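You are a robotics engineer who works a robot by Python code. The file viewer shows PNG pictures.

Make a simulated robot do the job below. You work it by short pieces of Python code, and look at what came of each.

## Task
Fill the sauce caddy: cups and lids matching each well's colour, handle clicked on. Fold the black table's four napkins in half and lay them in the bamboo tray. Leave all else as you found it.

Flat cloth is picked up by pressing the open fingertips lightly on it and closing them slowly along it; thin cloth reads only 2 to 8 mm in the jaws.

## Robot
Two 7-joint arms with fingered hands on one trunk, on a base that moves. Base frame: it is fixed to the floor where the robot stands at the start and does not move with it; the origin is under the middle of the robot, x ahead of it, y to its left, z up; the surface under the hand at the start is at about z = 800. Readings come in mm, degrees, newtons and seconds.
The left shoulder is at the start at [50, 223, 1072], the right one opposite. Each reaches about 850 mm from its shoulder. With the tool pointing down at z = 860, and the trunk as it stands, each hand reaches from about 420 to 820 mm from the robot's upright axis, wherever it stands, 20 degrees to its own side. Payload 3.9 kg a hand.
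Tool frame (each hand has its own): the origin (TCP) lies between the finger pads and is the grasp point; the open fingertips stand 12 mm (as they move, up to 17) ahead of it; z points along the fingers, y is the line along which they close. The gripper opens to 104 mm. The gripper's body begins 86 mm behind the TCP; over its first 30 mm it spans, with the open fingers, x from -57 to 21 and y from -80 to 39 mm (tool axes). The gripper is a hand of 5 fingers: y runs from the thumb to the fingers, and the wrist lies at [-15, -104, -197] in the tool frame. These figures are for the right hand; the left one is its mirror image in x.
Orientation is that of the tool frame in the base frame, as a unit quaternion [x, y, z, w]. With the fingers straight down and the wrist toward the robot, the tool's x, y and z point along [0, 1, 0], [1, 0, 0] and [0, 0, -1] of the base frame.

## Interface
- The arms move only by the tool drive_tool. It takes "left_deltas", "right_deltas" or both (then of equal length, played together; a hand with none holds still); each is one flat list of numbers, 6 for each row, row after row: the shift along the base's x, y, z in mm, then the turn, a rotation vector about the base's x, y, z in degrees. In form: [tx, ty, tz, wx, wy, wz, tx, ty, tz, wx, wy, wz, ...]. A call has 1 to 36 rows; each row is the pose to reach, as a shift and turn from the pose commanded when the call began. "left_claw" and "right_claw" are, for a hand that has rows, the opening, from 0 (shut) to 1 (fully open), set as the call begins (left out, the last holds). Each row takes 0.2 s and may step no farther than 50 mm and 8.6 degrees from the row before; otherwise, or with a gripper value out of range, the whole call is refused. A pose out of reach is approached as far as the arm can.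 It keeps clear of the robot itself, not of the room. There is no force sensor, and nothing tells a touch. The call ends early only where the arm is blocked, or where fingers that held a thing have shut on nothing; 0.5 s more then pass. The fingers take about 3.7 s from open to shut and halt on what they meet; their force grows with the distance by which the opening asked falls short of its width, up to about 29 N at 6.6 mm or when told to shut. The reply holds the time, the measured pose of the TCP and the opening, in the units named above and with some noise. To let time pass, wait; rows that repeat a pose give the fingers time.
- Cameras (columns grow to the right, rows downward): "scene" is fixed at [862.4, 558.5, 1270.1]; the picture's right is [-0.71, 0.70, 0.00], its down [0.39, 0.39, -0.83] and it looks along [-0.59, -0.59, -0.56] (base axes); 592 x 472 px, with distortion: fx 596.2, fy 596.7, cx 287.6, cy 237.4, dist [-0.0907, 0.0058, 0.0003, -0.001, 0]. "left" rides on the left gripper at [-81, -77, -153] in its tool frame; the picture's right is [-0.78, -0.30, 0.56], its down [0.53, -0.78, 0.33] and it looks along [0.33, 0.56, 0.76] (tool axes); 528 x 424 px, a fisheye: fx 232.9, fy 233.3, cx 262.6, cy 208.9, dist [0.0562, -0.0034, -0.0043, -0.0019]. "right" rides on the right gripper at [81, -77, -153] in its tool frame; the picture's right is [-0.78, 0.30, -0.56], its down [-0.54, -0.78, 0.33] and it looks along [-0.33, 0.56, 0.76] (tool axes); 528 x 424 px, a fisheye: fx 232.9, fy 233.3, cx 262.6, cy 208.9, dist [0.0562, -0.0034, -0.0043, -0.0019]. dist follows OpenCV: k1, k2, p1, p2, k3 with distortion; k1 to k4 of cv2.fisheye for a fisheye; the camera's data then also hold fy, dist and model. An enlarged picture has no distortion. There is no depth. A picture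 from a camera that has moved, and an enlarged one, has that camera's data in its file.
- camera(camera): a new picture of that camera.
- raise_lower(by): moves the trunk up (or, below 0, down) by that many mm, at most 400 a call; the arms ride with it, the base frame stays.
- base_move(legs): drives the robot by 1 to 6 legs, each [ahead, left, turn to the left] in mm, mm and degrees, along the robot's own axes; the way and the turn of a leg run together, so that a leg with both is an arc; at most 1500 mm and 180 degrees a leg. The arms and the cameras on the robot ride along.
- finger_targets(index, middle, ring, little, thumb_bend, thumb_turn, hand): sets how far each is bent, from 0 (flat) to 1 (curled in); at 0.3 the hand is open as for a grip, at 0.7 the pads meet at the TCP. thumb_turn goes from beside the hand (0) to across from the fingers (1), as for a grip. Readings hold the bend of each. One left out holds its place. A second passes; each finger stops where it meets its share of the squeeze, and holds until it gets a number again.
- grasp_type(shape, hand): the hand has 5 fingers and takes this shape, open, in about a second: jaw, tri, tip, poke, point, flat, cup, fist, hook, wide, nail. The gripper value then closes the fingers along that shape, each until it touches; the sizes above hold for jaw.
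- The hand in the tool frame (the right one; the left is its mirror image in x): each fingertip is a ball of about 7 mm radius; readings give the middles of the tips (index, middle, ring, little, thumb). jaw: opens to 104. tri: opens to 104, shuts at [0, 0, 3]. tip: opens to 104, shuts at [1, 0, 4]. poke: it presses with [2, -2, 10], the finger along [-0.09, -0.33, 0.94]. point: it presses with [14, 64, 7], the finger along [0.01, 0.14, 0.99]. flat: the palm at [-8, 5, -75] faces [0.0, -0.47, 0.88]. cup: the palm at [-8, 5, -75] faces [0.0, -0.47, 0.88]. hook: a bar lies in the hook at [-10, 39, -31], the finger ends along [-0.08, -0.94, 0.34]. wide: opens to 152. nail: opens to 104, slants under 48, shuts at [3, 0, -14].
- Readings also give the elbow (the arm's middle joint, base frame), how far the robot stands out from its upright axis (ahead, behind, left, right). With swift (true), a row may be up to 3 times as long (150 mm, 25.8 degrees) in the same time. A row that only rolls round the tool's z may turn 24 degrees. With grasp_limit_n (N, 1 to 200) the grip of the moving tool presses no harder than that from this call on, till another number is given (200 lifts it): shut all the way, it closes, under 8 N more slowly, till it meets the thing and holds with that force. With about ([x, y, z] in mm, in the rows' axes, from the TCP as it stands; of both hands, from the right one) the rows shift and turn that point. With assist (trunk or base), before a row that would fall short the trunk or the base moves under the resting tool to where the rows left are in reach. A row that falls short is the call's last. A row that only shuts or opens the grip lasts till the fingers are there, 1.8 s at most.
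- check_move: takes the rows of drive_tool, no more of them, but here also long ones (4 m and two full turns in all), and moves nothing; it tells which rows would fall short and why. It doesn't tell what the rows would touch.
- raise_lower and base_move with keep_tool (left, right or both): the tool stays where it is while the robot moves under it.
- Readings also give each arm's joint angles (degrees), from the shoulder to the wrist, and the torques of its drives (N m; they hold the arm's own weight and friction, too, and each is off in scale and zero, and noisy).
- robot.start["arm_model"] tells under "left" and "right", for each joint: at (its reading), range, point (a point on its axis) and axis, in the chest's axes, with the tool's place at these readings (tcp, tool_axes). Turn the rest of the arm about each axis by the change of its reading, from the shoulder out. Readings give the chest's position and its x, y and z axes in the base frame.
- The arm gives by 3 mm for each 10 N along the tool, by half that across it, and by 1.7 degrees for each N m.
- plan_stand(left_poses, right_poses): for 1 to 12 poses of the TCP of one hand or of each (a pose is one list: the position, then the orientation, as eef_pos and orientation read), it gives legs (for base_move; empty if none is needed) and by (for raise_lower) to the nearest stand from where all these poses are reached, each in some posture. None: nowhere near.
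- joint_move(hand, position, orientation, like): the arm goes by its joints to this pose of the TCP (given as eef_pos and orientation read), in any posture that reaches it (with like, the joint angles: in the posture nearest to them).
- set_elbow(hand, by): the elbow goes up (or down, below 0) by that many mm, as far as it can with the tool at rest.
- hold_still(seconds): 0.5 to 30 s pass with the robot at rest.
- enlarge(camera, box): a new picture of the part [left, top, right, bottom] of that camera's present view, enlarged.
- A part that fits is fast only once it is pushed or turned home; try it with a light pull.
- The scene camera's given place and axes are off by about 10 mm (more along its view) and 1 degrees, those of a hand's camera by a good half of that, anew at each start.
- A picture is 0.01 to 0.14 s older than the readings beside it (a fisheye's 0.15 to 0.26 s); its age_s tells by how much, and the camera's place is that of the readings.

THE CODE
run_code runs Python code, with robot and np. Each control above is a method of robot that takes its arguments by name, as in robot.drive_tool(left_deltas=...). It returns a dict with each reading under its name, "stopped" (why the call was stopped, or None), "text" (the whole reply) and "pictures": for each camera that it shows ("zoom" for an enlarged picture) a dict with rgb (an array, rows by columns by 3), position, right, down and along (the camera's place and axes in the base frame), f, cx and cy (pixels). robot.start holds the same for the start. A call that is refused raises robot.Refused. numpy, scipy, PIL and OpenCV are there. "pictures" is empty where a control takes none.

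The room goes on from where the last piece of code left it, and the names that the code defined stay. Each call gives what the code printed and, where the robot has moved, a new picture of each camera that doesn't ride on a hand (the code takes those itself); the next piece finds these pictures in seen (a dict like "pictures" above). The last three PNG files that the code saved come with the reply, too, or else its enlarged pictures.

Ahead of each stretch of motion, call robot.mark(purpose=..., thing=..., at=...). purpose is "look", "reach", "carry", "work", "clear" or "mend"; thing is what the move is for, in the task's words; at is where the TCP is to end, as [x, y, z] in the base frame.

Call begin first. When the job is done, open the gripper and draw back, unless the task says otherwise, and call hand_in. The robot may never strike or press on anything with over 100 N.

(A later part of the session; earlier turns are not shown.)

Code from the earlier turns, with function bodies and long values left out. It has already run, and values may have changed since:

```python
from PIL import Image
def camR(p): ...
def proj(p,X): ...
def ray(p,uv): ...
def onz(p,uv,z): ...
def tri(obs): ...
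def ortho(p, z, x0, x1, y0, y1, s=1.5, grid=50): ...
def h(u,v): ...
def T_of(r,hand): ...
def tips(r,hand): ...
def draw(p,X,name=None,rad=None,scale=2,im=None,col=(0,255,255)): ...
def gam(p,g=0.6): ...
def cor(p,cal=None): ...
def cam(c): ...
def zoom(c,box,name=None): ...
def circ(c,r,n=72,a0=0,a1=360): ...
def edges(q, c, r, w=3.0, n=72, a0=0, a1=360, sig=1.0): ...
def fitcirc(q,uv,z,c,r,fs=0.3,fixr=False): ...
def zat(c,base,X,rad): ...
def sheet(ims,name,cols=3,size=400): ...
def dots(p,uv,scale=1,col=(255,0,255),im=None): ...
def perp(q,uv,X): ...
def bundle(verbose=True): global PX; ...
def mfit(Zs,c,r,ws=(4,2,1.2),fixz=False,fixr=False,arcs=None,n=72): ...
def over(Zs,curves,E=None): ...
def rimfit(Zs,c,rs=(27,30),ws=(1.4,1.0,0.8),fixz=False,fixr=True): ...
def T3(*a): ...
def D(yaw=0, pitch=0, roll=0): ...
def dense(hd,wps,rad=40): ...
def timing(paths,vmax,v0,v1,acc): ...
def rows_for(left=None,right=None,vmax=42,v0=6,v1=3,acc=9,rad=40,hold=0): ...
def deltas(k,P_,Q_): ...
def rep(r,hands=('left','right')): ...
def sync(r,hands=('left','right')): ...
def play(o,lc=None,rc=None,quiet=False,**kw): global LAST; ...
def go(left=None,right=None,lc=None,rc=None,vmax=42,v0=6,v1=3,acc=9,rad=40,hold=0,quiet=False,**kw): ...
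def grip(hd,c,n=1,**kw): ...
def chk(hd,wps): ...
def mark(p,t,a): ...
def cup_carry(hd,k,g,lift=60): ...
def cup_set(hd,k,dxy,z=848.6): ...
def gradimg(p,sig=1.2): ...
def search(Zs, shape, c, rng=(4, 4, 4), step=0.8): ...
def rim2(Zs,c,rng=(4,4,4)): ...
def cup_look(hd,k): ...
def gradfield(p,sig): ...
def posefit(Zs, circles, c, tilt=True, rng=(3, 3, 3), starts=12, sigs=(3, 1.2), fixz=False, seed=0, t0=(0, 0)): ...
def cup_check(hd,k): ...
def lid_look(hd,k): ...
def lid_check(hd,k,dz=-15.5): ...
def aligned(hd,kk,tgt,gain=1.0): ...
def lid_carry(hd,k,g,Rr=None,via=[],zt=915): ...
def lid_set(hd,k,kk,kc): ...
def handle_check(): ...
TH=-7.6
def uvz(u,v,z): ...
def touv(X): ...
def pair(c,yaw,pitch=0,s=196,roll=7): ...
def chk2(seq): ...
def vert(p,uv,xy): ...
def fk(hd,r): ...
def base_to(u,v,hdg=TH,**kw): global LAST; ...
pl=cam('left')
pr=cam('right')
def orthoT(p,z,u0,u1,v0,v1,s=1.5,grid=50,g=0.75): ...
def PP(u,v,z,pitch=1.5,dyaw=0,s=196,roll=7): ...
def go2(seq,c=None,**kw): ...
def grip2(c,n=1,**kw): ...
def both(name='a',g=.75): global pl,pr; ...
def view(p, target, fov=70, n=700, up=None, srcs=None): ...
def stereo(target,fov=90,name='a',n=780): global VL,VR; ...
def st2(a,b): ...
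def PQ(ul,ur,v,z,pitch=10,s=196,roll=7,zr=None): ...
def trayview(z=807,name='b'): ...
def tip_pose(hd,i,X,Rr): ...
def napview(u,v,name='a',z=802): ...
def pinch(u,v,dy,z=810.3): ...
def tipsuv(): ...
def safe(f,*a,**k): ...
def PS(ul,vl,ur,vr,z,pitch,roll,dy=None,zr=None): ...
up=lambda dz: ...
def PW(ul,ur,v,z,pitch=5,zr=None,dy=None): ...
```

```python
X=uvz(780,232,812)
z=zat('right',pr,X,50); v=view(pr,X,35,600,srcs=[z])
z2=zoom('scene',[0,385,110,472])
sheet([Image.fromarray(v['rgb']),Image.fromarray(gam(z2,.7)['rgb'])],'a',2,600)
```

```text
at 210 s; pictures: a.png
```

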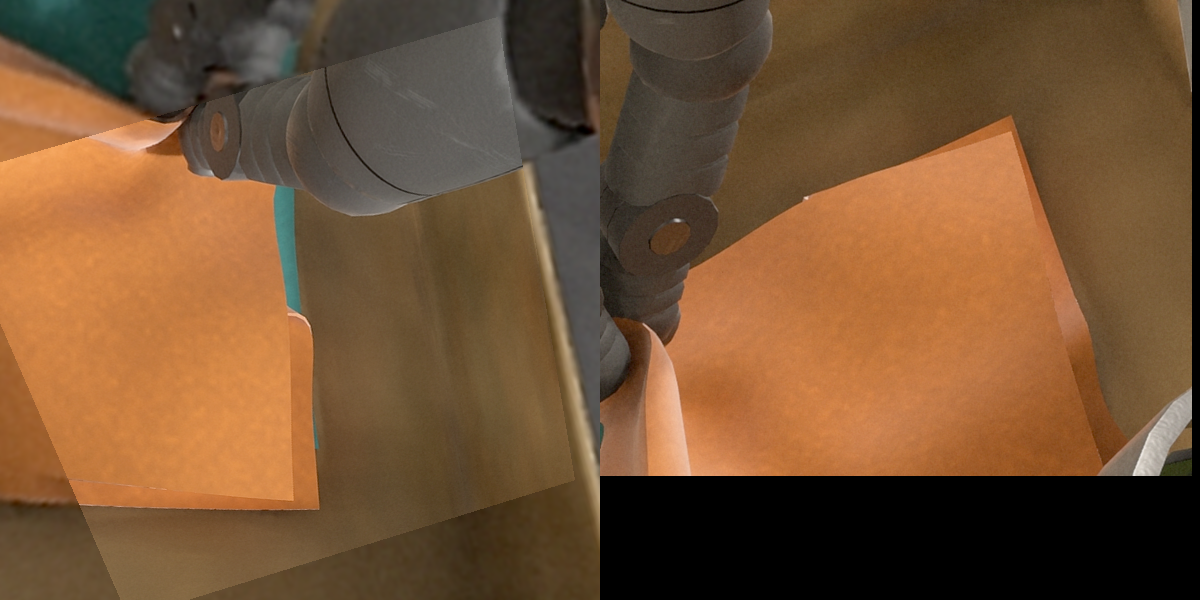

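```python
mark('mend','orange napkin',uvz(833,420,838))
r=go2([PW(818,792,338,868,8,dy=-5),PW(790,768,336,900,6,dy=-5),PW(780,757,335,920,6,dy=-5)],vmax=14,v0=5,v1=3,acc=2,rad=15)
both('c'); stereo(uvz(770,349,840),85); trayview()
```

```text
t 213.0 rows 12
left [828.6 313.3 920.2] err [-0.1  0.4  0.2] [-0.1 -0.   0.1] grip 0.0 q [97, 2, -82, 66, 53, -66, 68]
right [784.  148.2 919.7] err [ 0.5  0.2 -0.3] [-0.1  0.2 -0.1] grip 0.0 q [93, 56, -77, 94, -115, 60, -131]
at 213 s; pictures: scene, c.png, a.png, b.png
```

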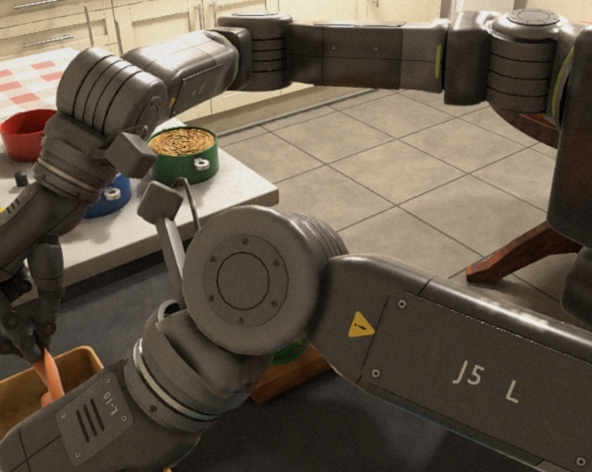

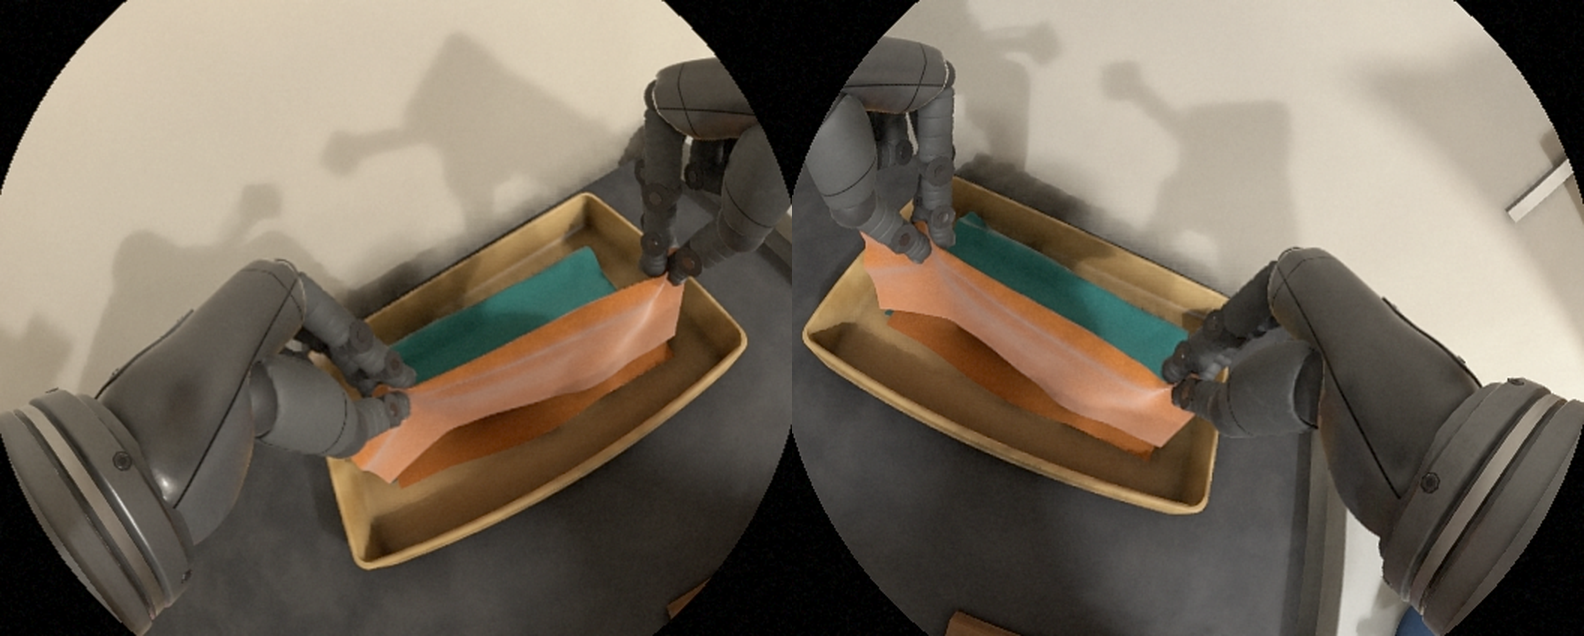

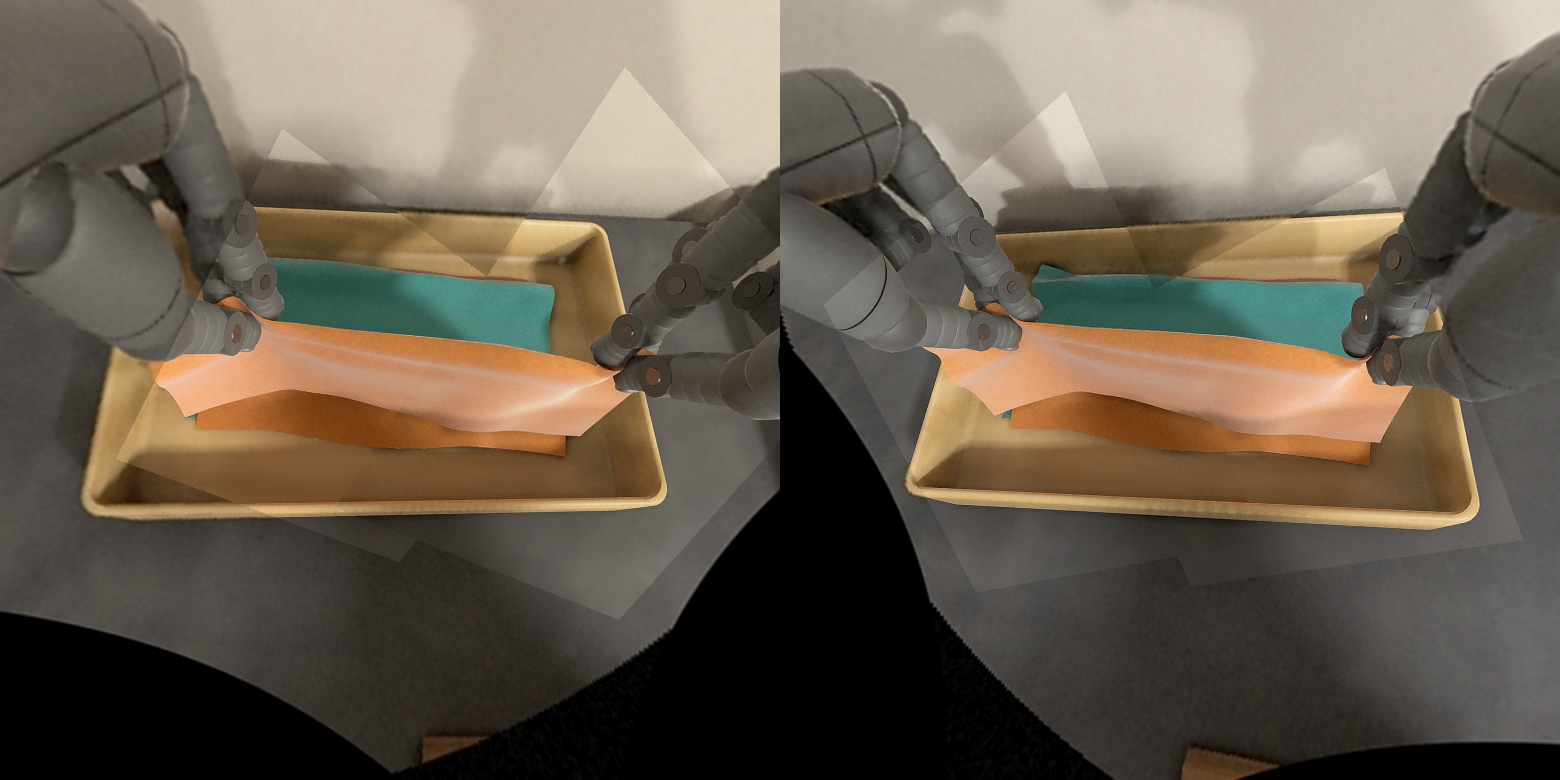

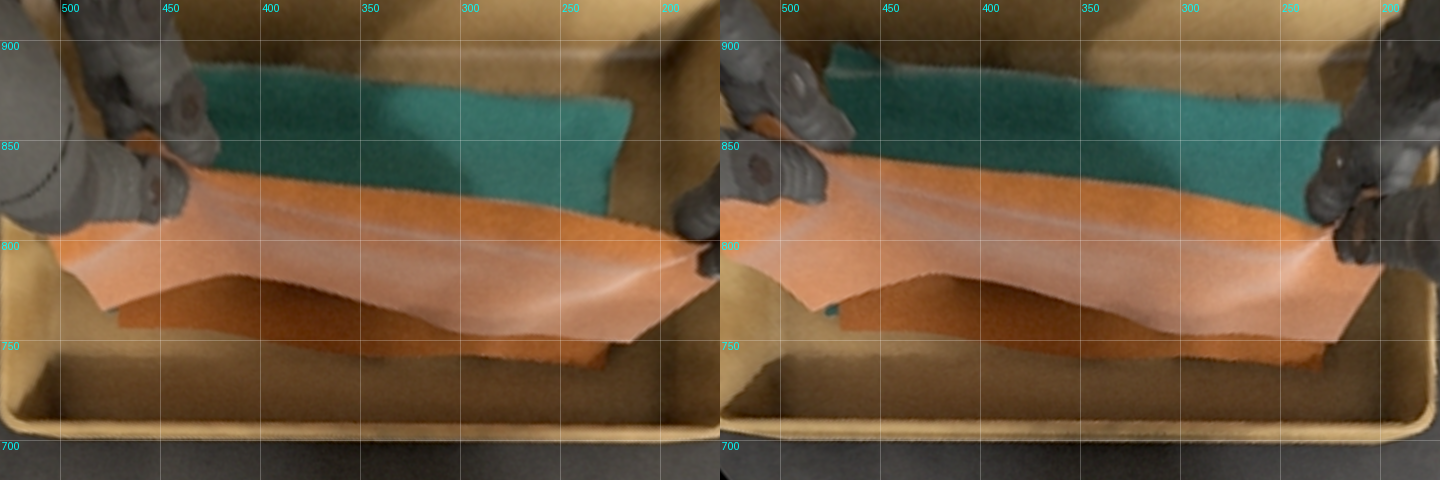

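```python
mark('carry','orange napkin',uvz(833,420,837))
r=go2([PW(778,762,335,902,6,dy=-4),PW(796,784,335,880,8,dy=-4),PW(816,807,335,858,9,dy=-4),PW(833,826,335,837,10,dy=-4)],vmax=12,v0=5,v1=3,acc=2,rad=12)
both('c'); stereo(uvz(800,349,820),90); trayview(809)
```

```text
t 216.2 rows 12
left [881.5 306.8 836.4] err [ 0.2  0.2 -0.6] [-0.1 -0.  -0. ] grip 0.0 q [90, -4, -86, 50, 46, -51, 66]
right [852.2 138.3 837.2] err [0.4 0.2 0.2] [-0.1  0.3  0.2] grip 0.0 q [85, 48, -79, 76, -120, 45, -136]
at 216 s; pictures: scene, c.png, a.png, b.png
```

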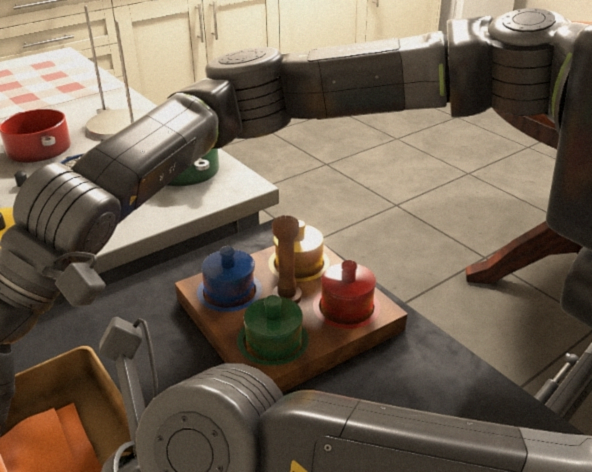

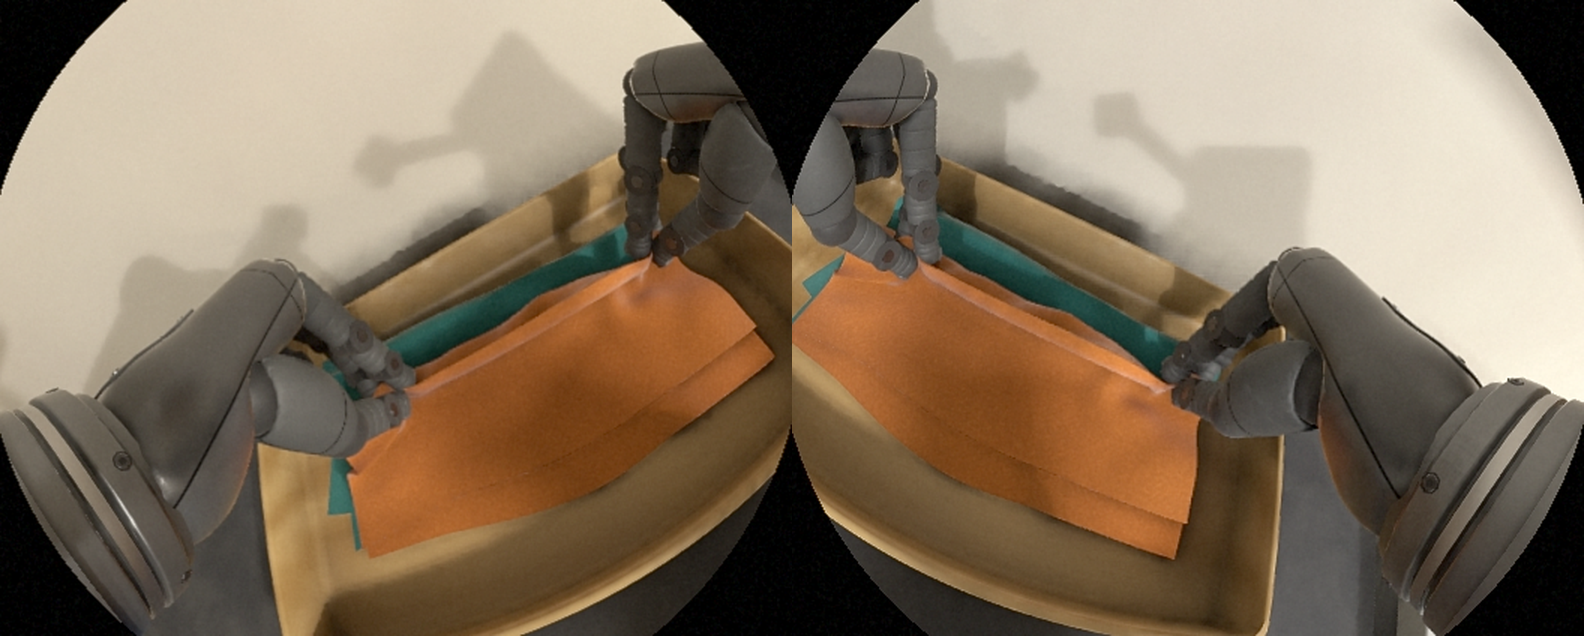

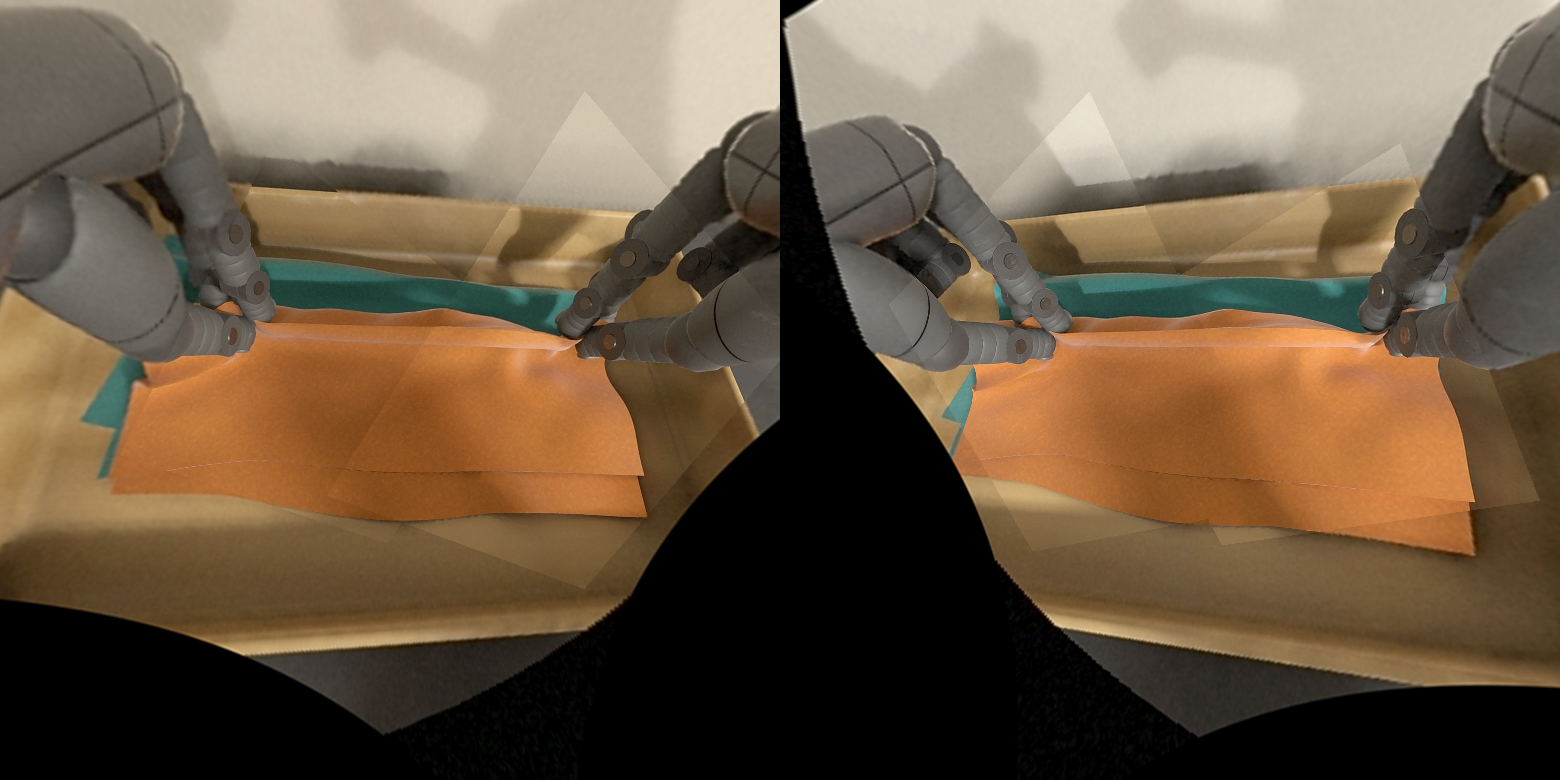

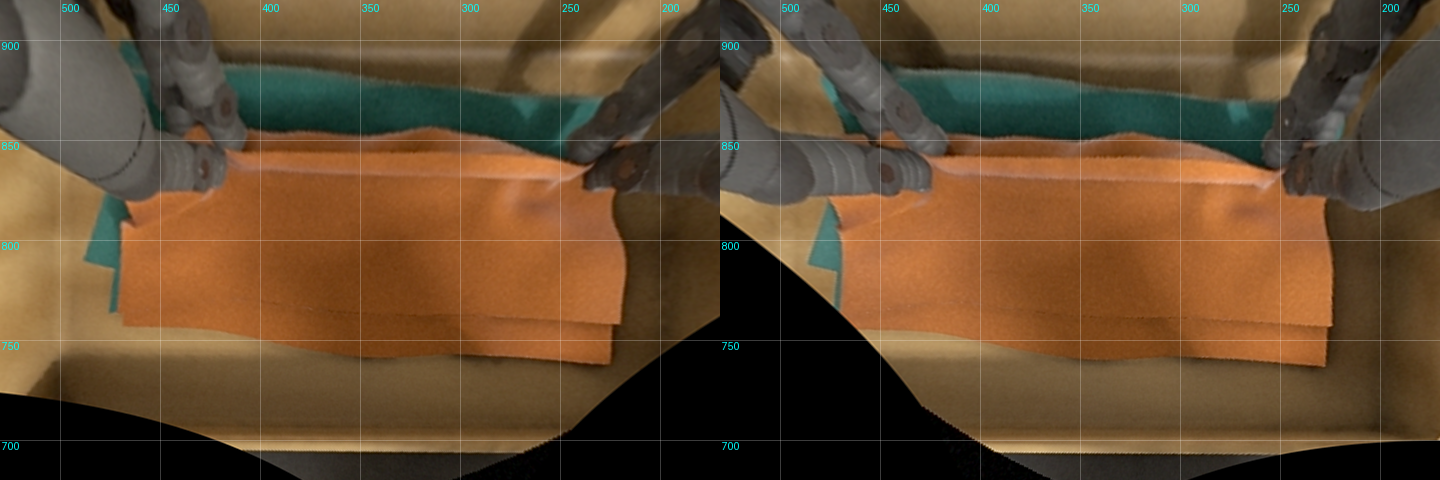

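```python
mark('clear','orange napkin',uvz(830,420,915))
r=safe(grip2,0.3)
r=safe(go2,[PW(847,842,335,852,10,dy=-3),PW(845,842,335,875,10,dy=-2),PW(820,820,345,925,8)],vmax=20,v0=5,v1=4,acc=4,rad=15)
both('c'); stereo(uvz(810,349,815),80); trayview(811)
```

```text
t 217.4 rows 1
left [881.7 307.3 836.6] err [ 0.4  0.7 -0.4] [-0.1 -0.  -0. ] grip 30.9 q [90, -4, -86, 50, 46, -51, 66]
right [852.2 138.  836.8] err [ 0.4 -0.1 -0.2] [-0.1  0.3  0.2] grip 31.7 q [85, 48, -79, 76, -120, 44, -136]
t 219.5 rows 8
left [869.5 319.2 925.3] err [-0.2  0.9  0.3] [ 0.2  0.1 -0.2] grip 31.2 q [98, -2, -83, 56, 51, -64, 66]
right [848.  148.8 924.9] err [ 0.9  0.  -0.1] [ 0.1 -0.1  0.2] grip 31.9 q [93, 47, -76, 76, -109, 55, -146]
at 220 s; pictures: scene, c.png, a.png, b.png
```

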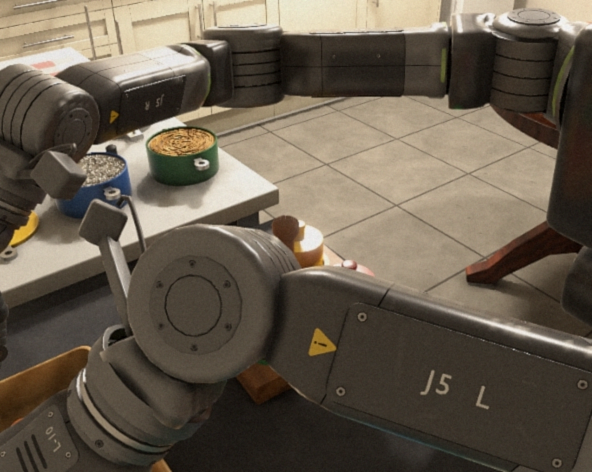

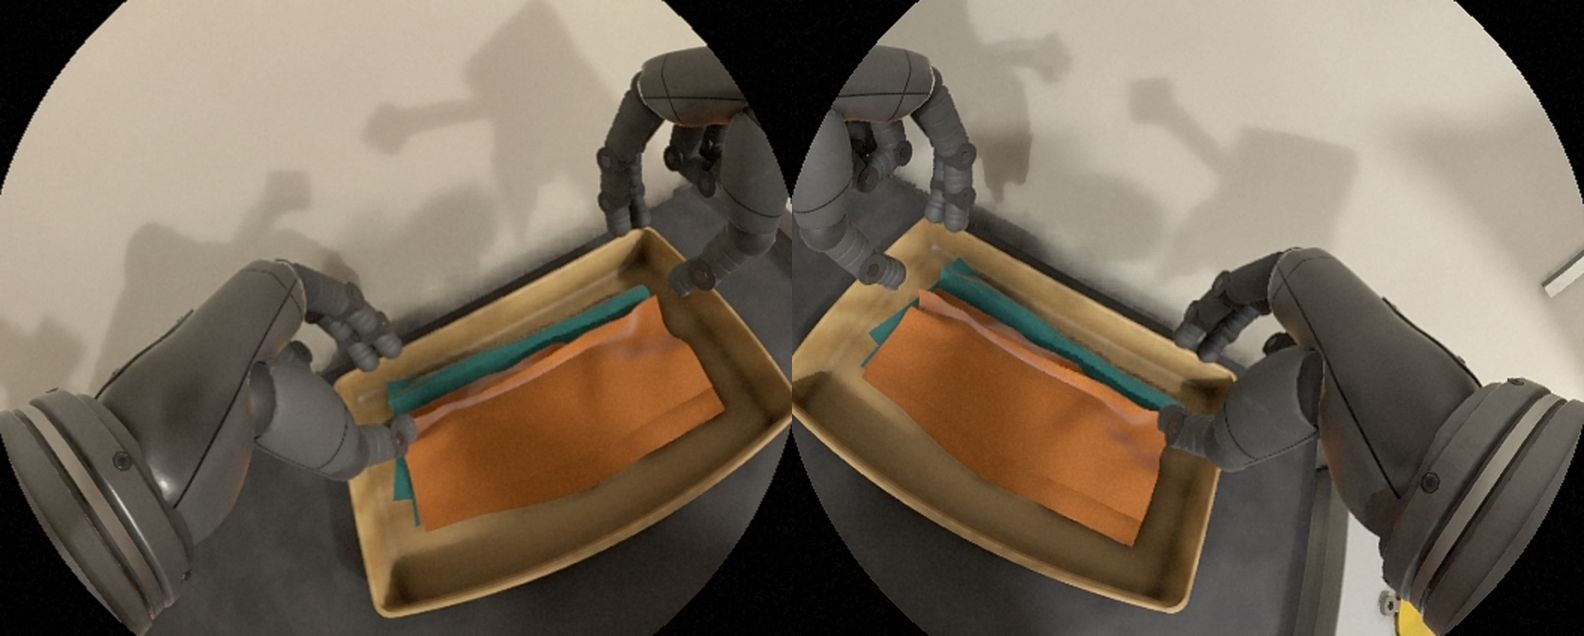

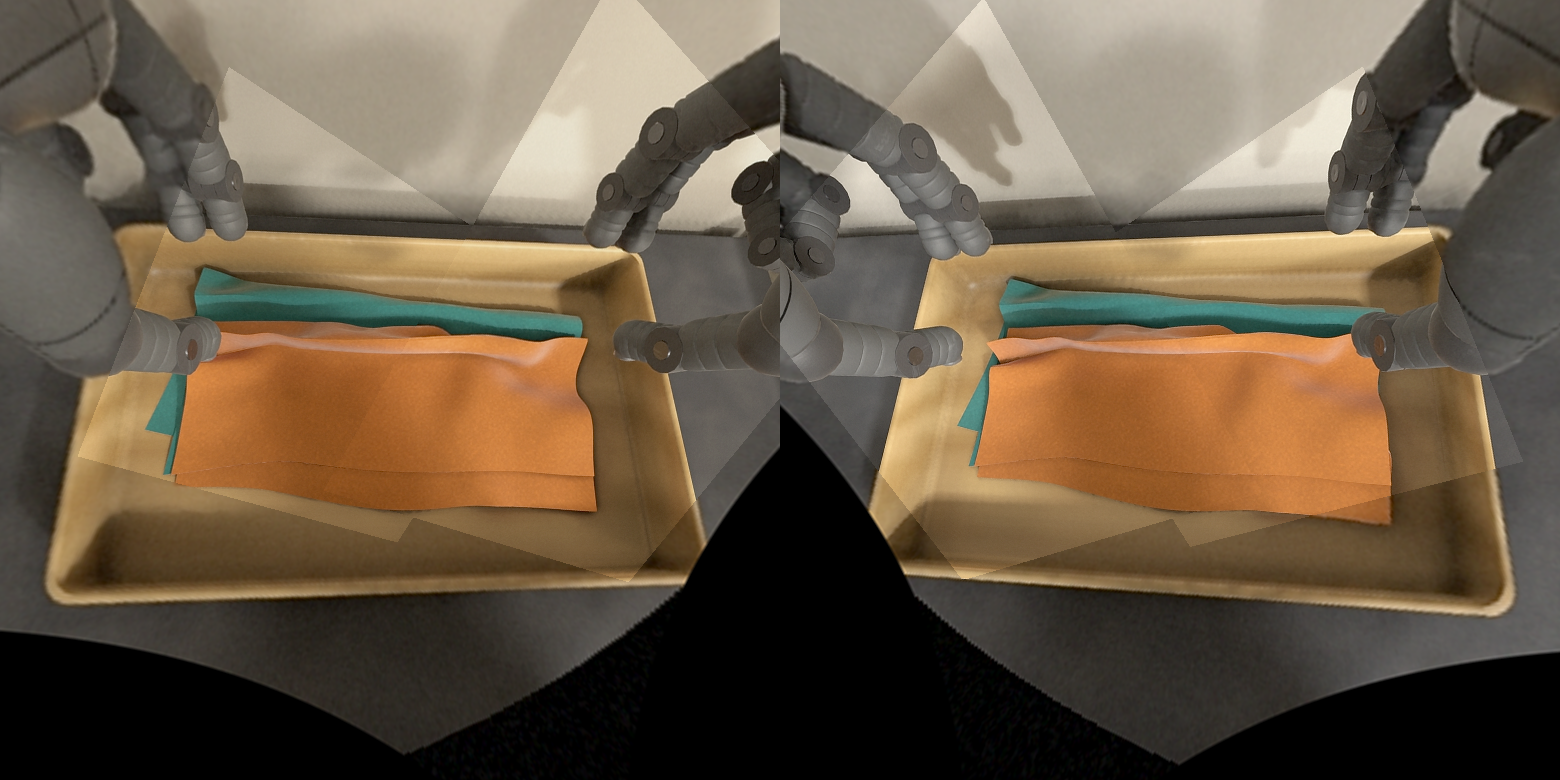

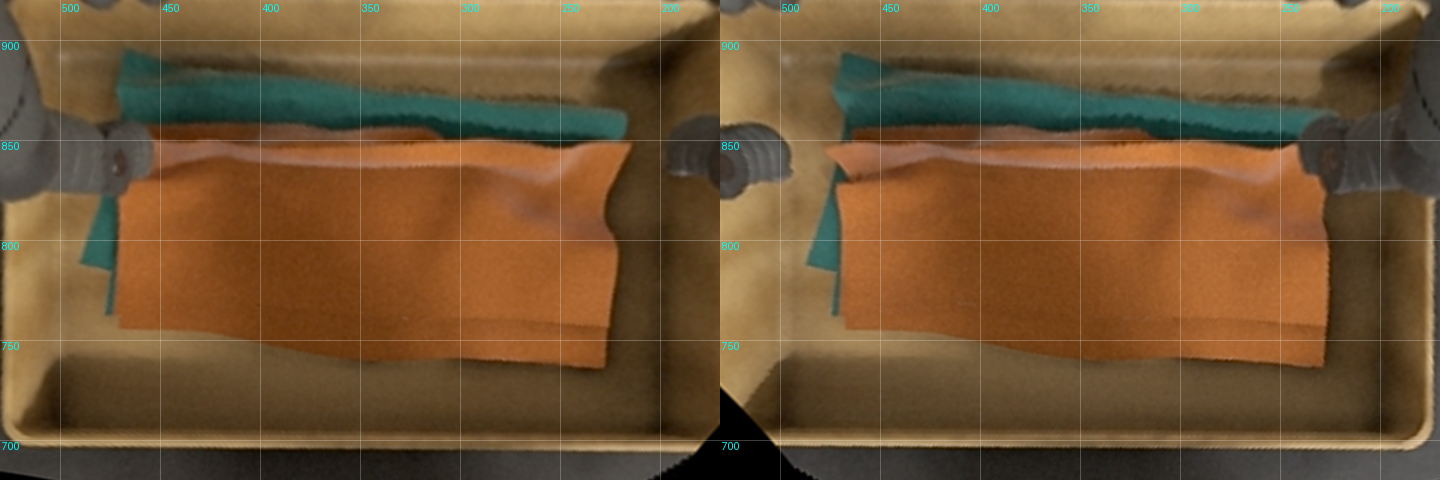

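```python
mark('work','orange napkin',uvz(840,434,831))
r=safe(go2,[PW(785,783,348,860,7),PW(787,785,348,831,7),PW(840,836,348,831,7)],0.13,vmax=18,v0=6,v1=4,acc=3,rad=10)
both('c'); trayview(811)
```

```text
t 222.4 rows 12
left [889.8 319.2 831.4] err [-0.2  0.6  0.4] [-0.1  0.3  0.1] grip 12.5 q [90, -5, -85, 45, 49, -53, 63]
right [863.9 149.9 830.7] err [ 0.5  0.2 -0.3] [-0.1  0.1  0.2] grip 13.1 q [86, 44, -80, 70, -113, 45, -144]
at 222 s; pictures: scene, c.png, b.png
```

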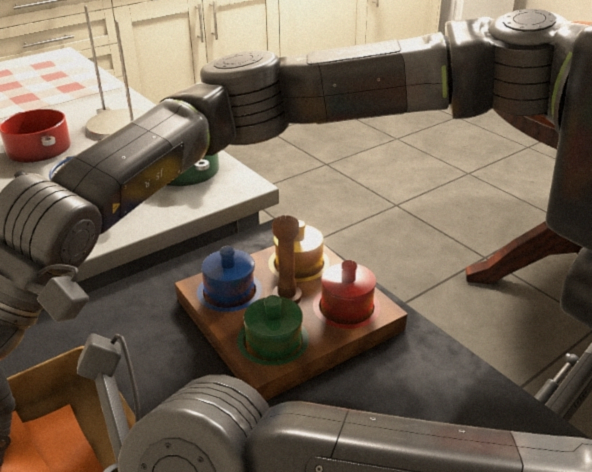

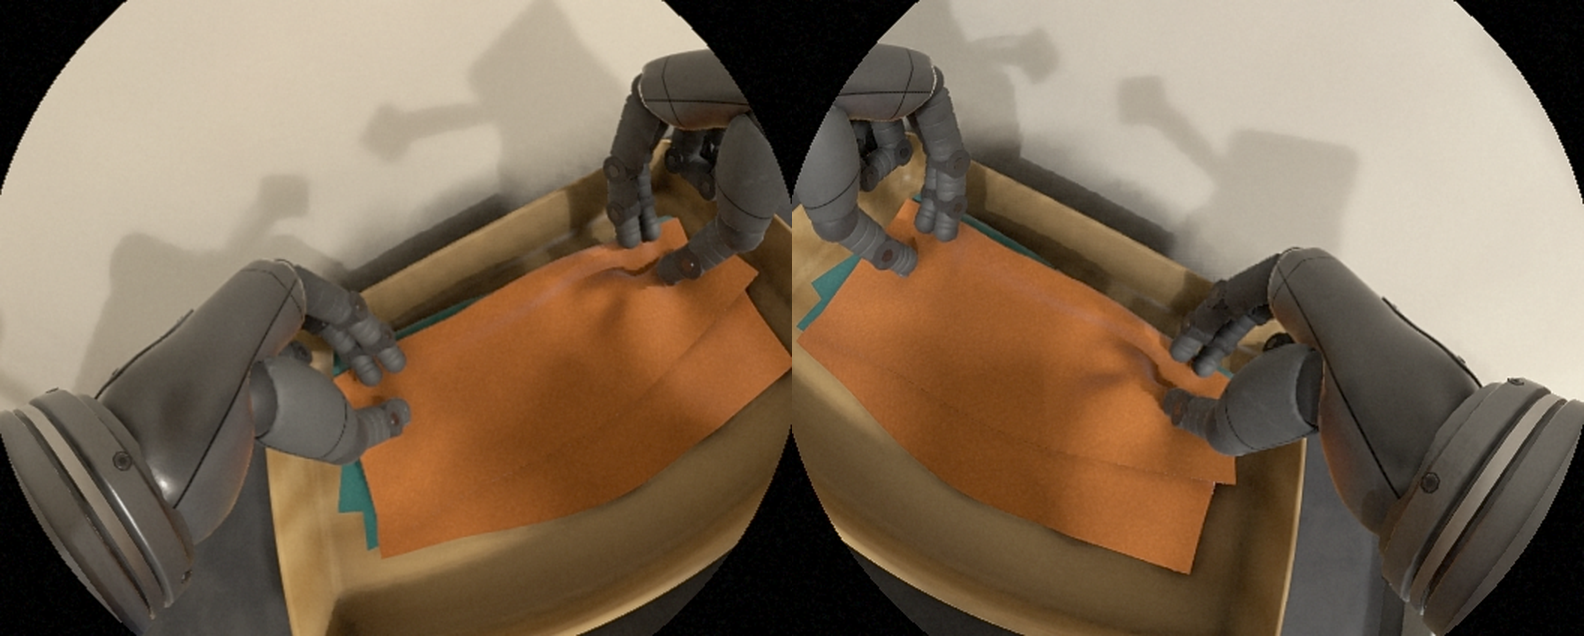

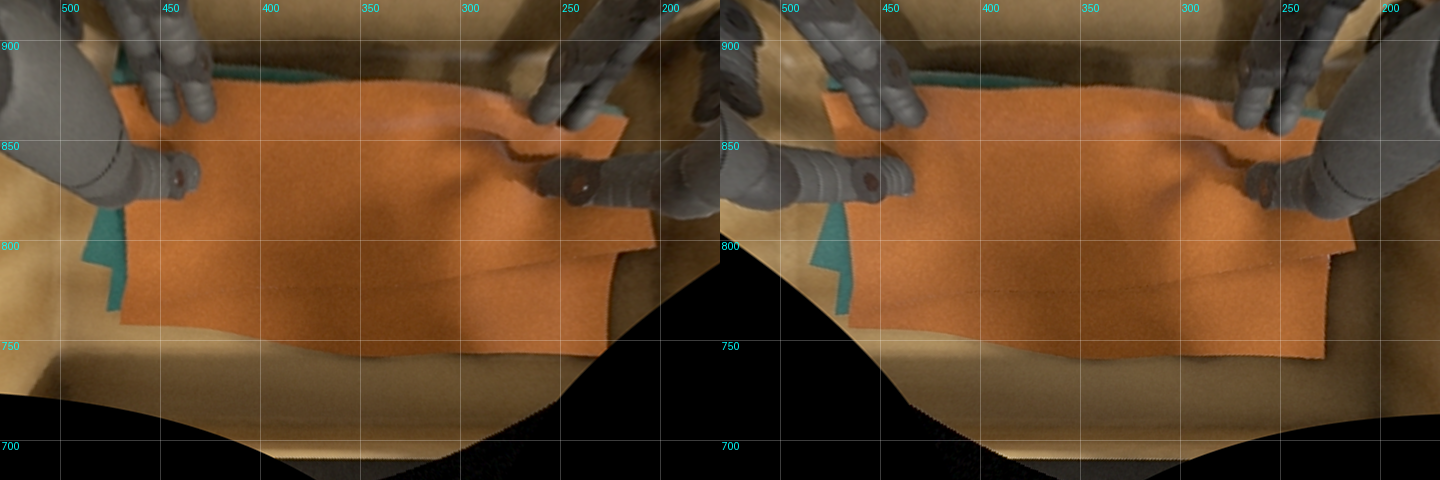

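```python
X=uvz(805,245,814)
ims=[]
for c,p,f in (('left',pl,38),('right',pr,48)):
    z=zat(c,p,X,62); ims.append(Image.fromarray(view(p,X,f,600,srcs=[z])['rgb']))
z2=zoom('scene',[0,385,110,472])
sheet(ims+[Image.fromarray(gam(z2,.7)['rgb'])],'a',3,600); tipsuv()
```

```text
left [[853.0, 425.2, 830.7], [854.5, 442.3, 826.1], [826.8, 433.3, 826.6]]
right [[850.5, 270.7, 830.2], [849.4, 254.4, 826.9], [823.5, 263.8, 826.2]]
at 222 s; pictures: a.png
```

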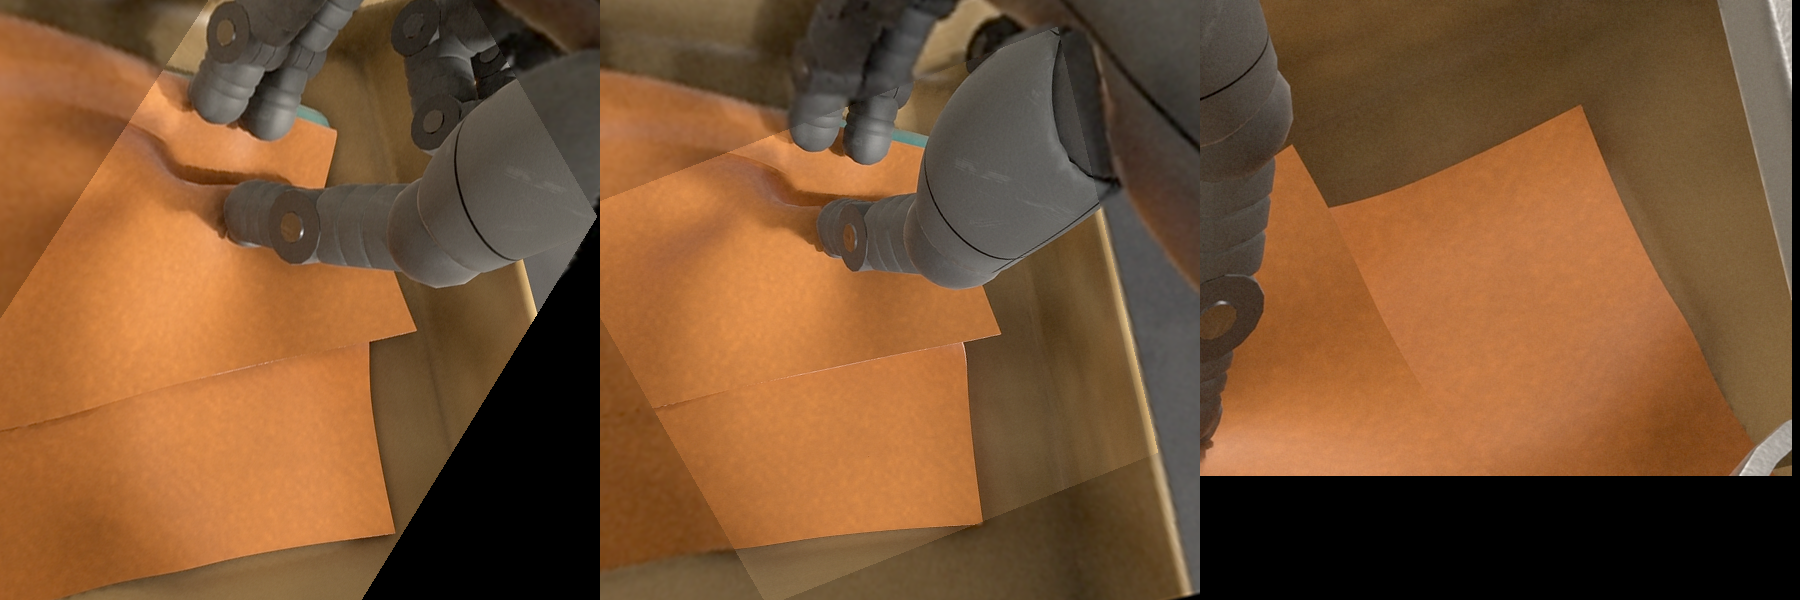

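```python
mark('mend','orange napkin',uvz(790,268,828))
R1=D(TH-1,11,11.5); R2=D(TH-1,13,11.5)
a=tip_pose('right',4,uvz(812,265,824.3),R1); b=tip_pose('right',4,uvz(778,270,822),R2)
r=safe(go,right=[a,b],vmax=7,v0=4,v1=3,acc=2,rad=8); tipsuv()
both('c'); trayview(813)
```

```text
t 224.8 rows 9
right [819.4 162.9 828.2] err [0.4 0.7 0.3] [-0.2 -0.  -0. ] grip 13.1 q [82, 53, -80, 89, -129, 42, -127]
left [[852.9, 425.6, 830.4], [854.4, 442.8, 825.8], [826.8, 433.6, 826.3]]
right [[804.6, 277.8, 829.2], [803.9, 261.4, 825.8], [778.3, 270.7, 822.3]]
at 225 s; pictures: scene, c.png, b.png
```

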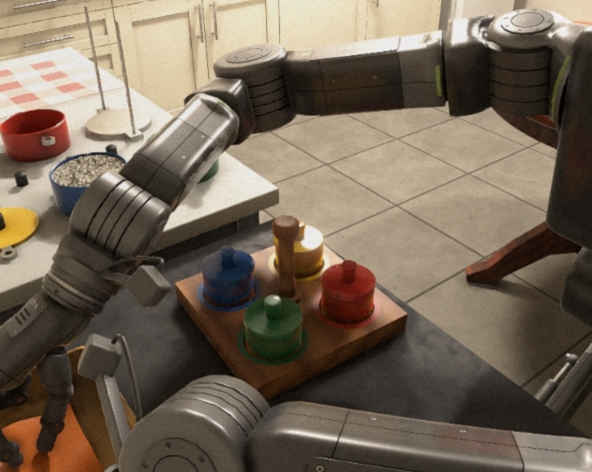

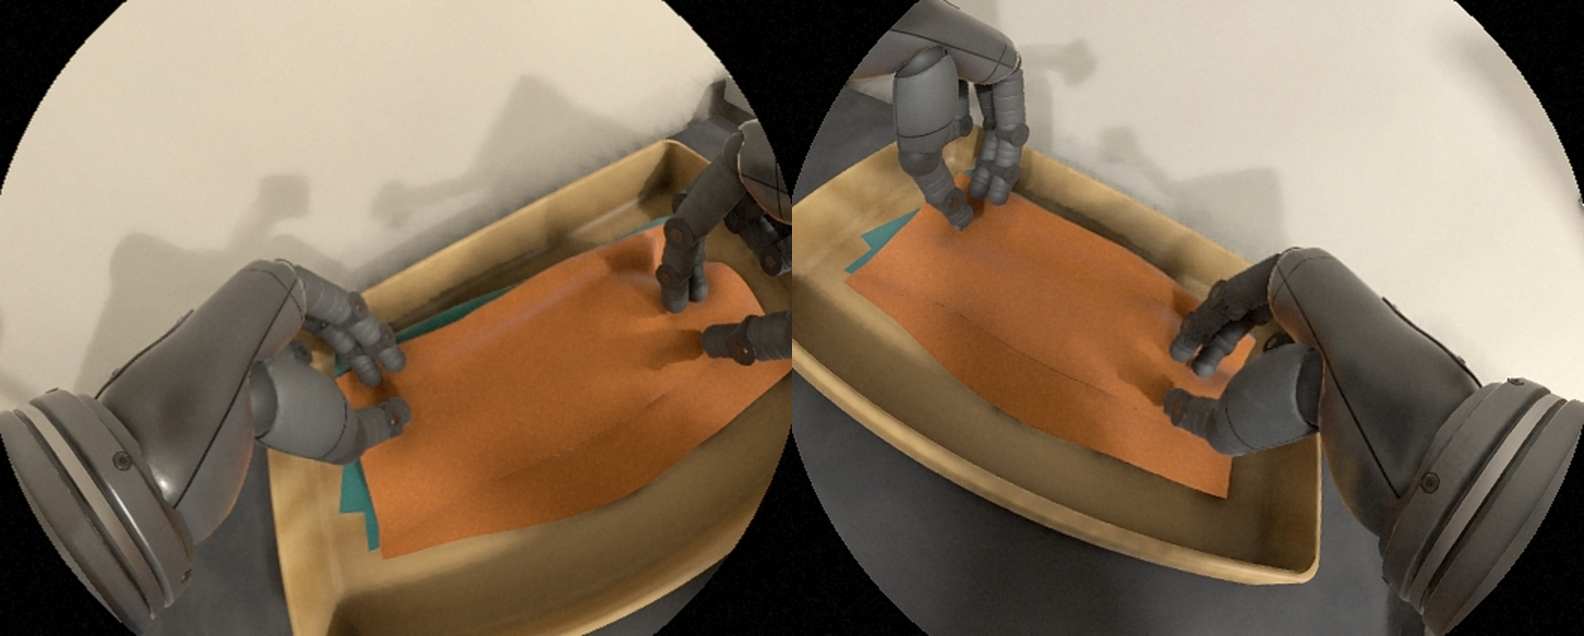

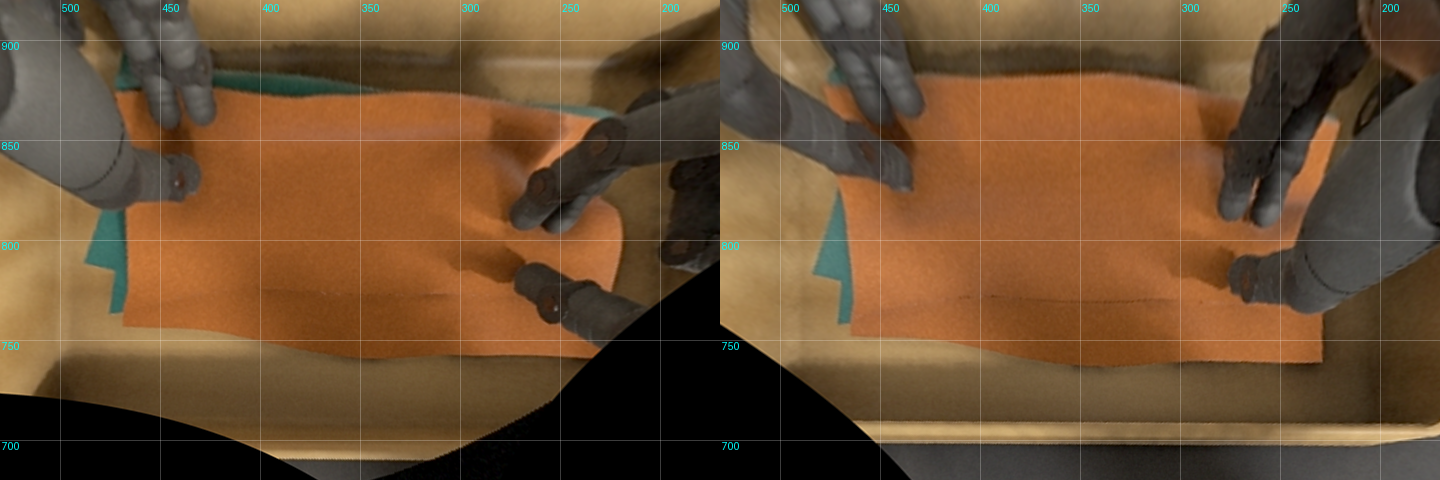

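```python
R3=D(TH-1,2,9)
a=tip_pose('right',1,uvz(797,258,823.0),R3); b=tip_pose('right',1,uvz(768,258,822.3),R3)
c=(b[0]+uvz(0,0,45),R3)
r=safe(go,right=[a,b],vmax=7,v0=4,v1=3,acc=2,rad=5); tipsuv()
mark('clear','orange napkin',uvz(790,434,915))
r=safe(go2,[up(30),PW(790,790,348,915,6)],vmax=25,v0=6,v1=4,acc=6,rad=15)
both('c'); stereo(uvz(810,349,815),80); trayview(813)
```

```text
t 228.0 rows 14
right [784.6 164.8 827.2] err [0.5 0.4 0.4] [ 0.  -0.2  0.1] grip 13.1 q [86, 53, -81, 90, -118, 54, -133]
left [[852.8, 425.7, 830.7], [854.3, 442.9, 826.0], [826.7, 433.7, 826.5]]
right [[769.8, 275.0, 825.3], [768.5, 258.5, 822.7], [742.6, 267.9, 823.7]]
t 229.9 rows 7
left [840.9 325.7 914.8] err [ 0.5  0.5 -0.2] [-0.1 -0.2  0.3] grip 12.5 q [97, 2, -83, 65, 51, -68, 72]
right [818.4 155.8 914.7] err [ 0.6  0.1 -0.3] [-0.1  0.  -0.1] grip 13.1 q [93, 51, -76, 84, -110, 57, -141]
at 230 s; pictures: scene, c.png, a.png, b.png
```

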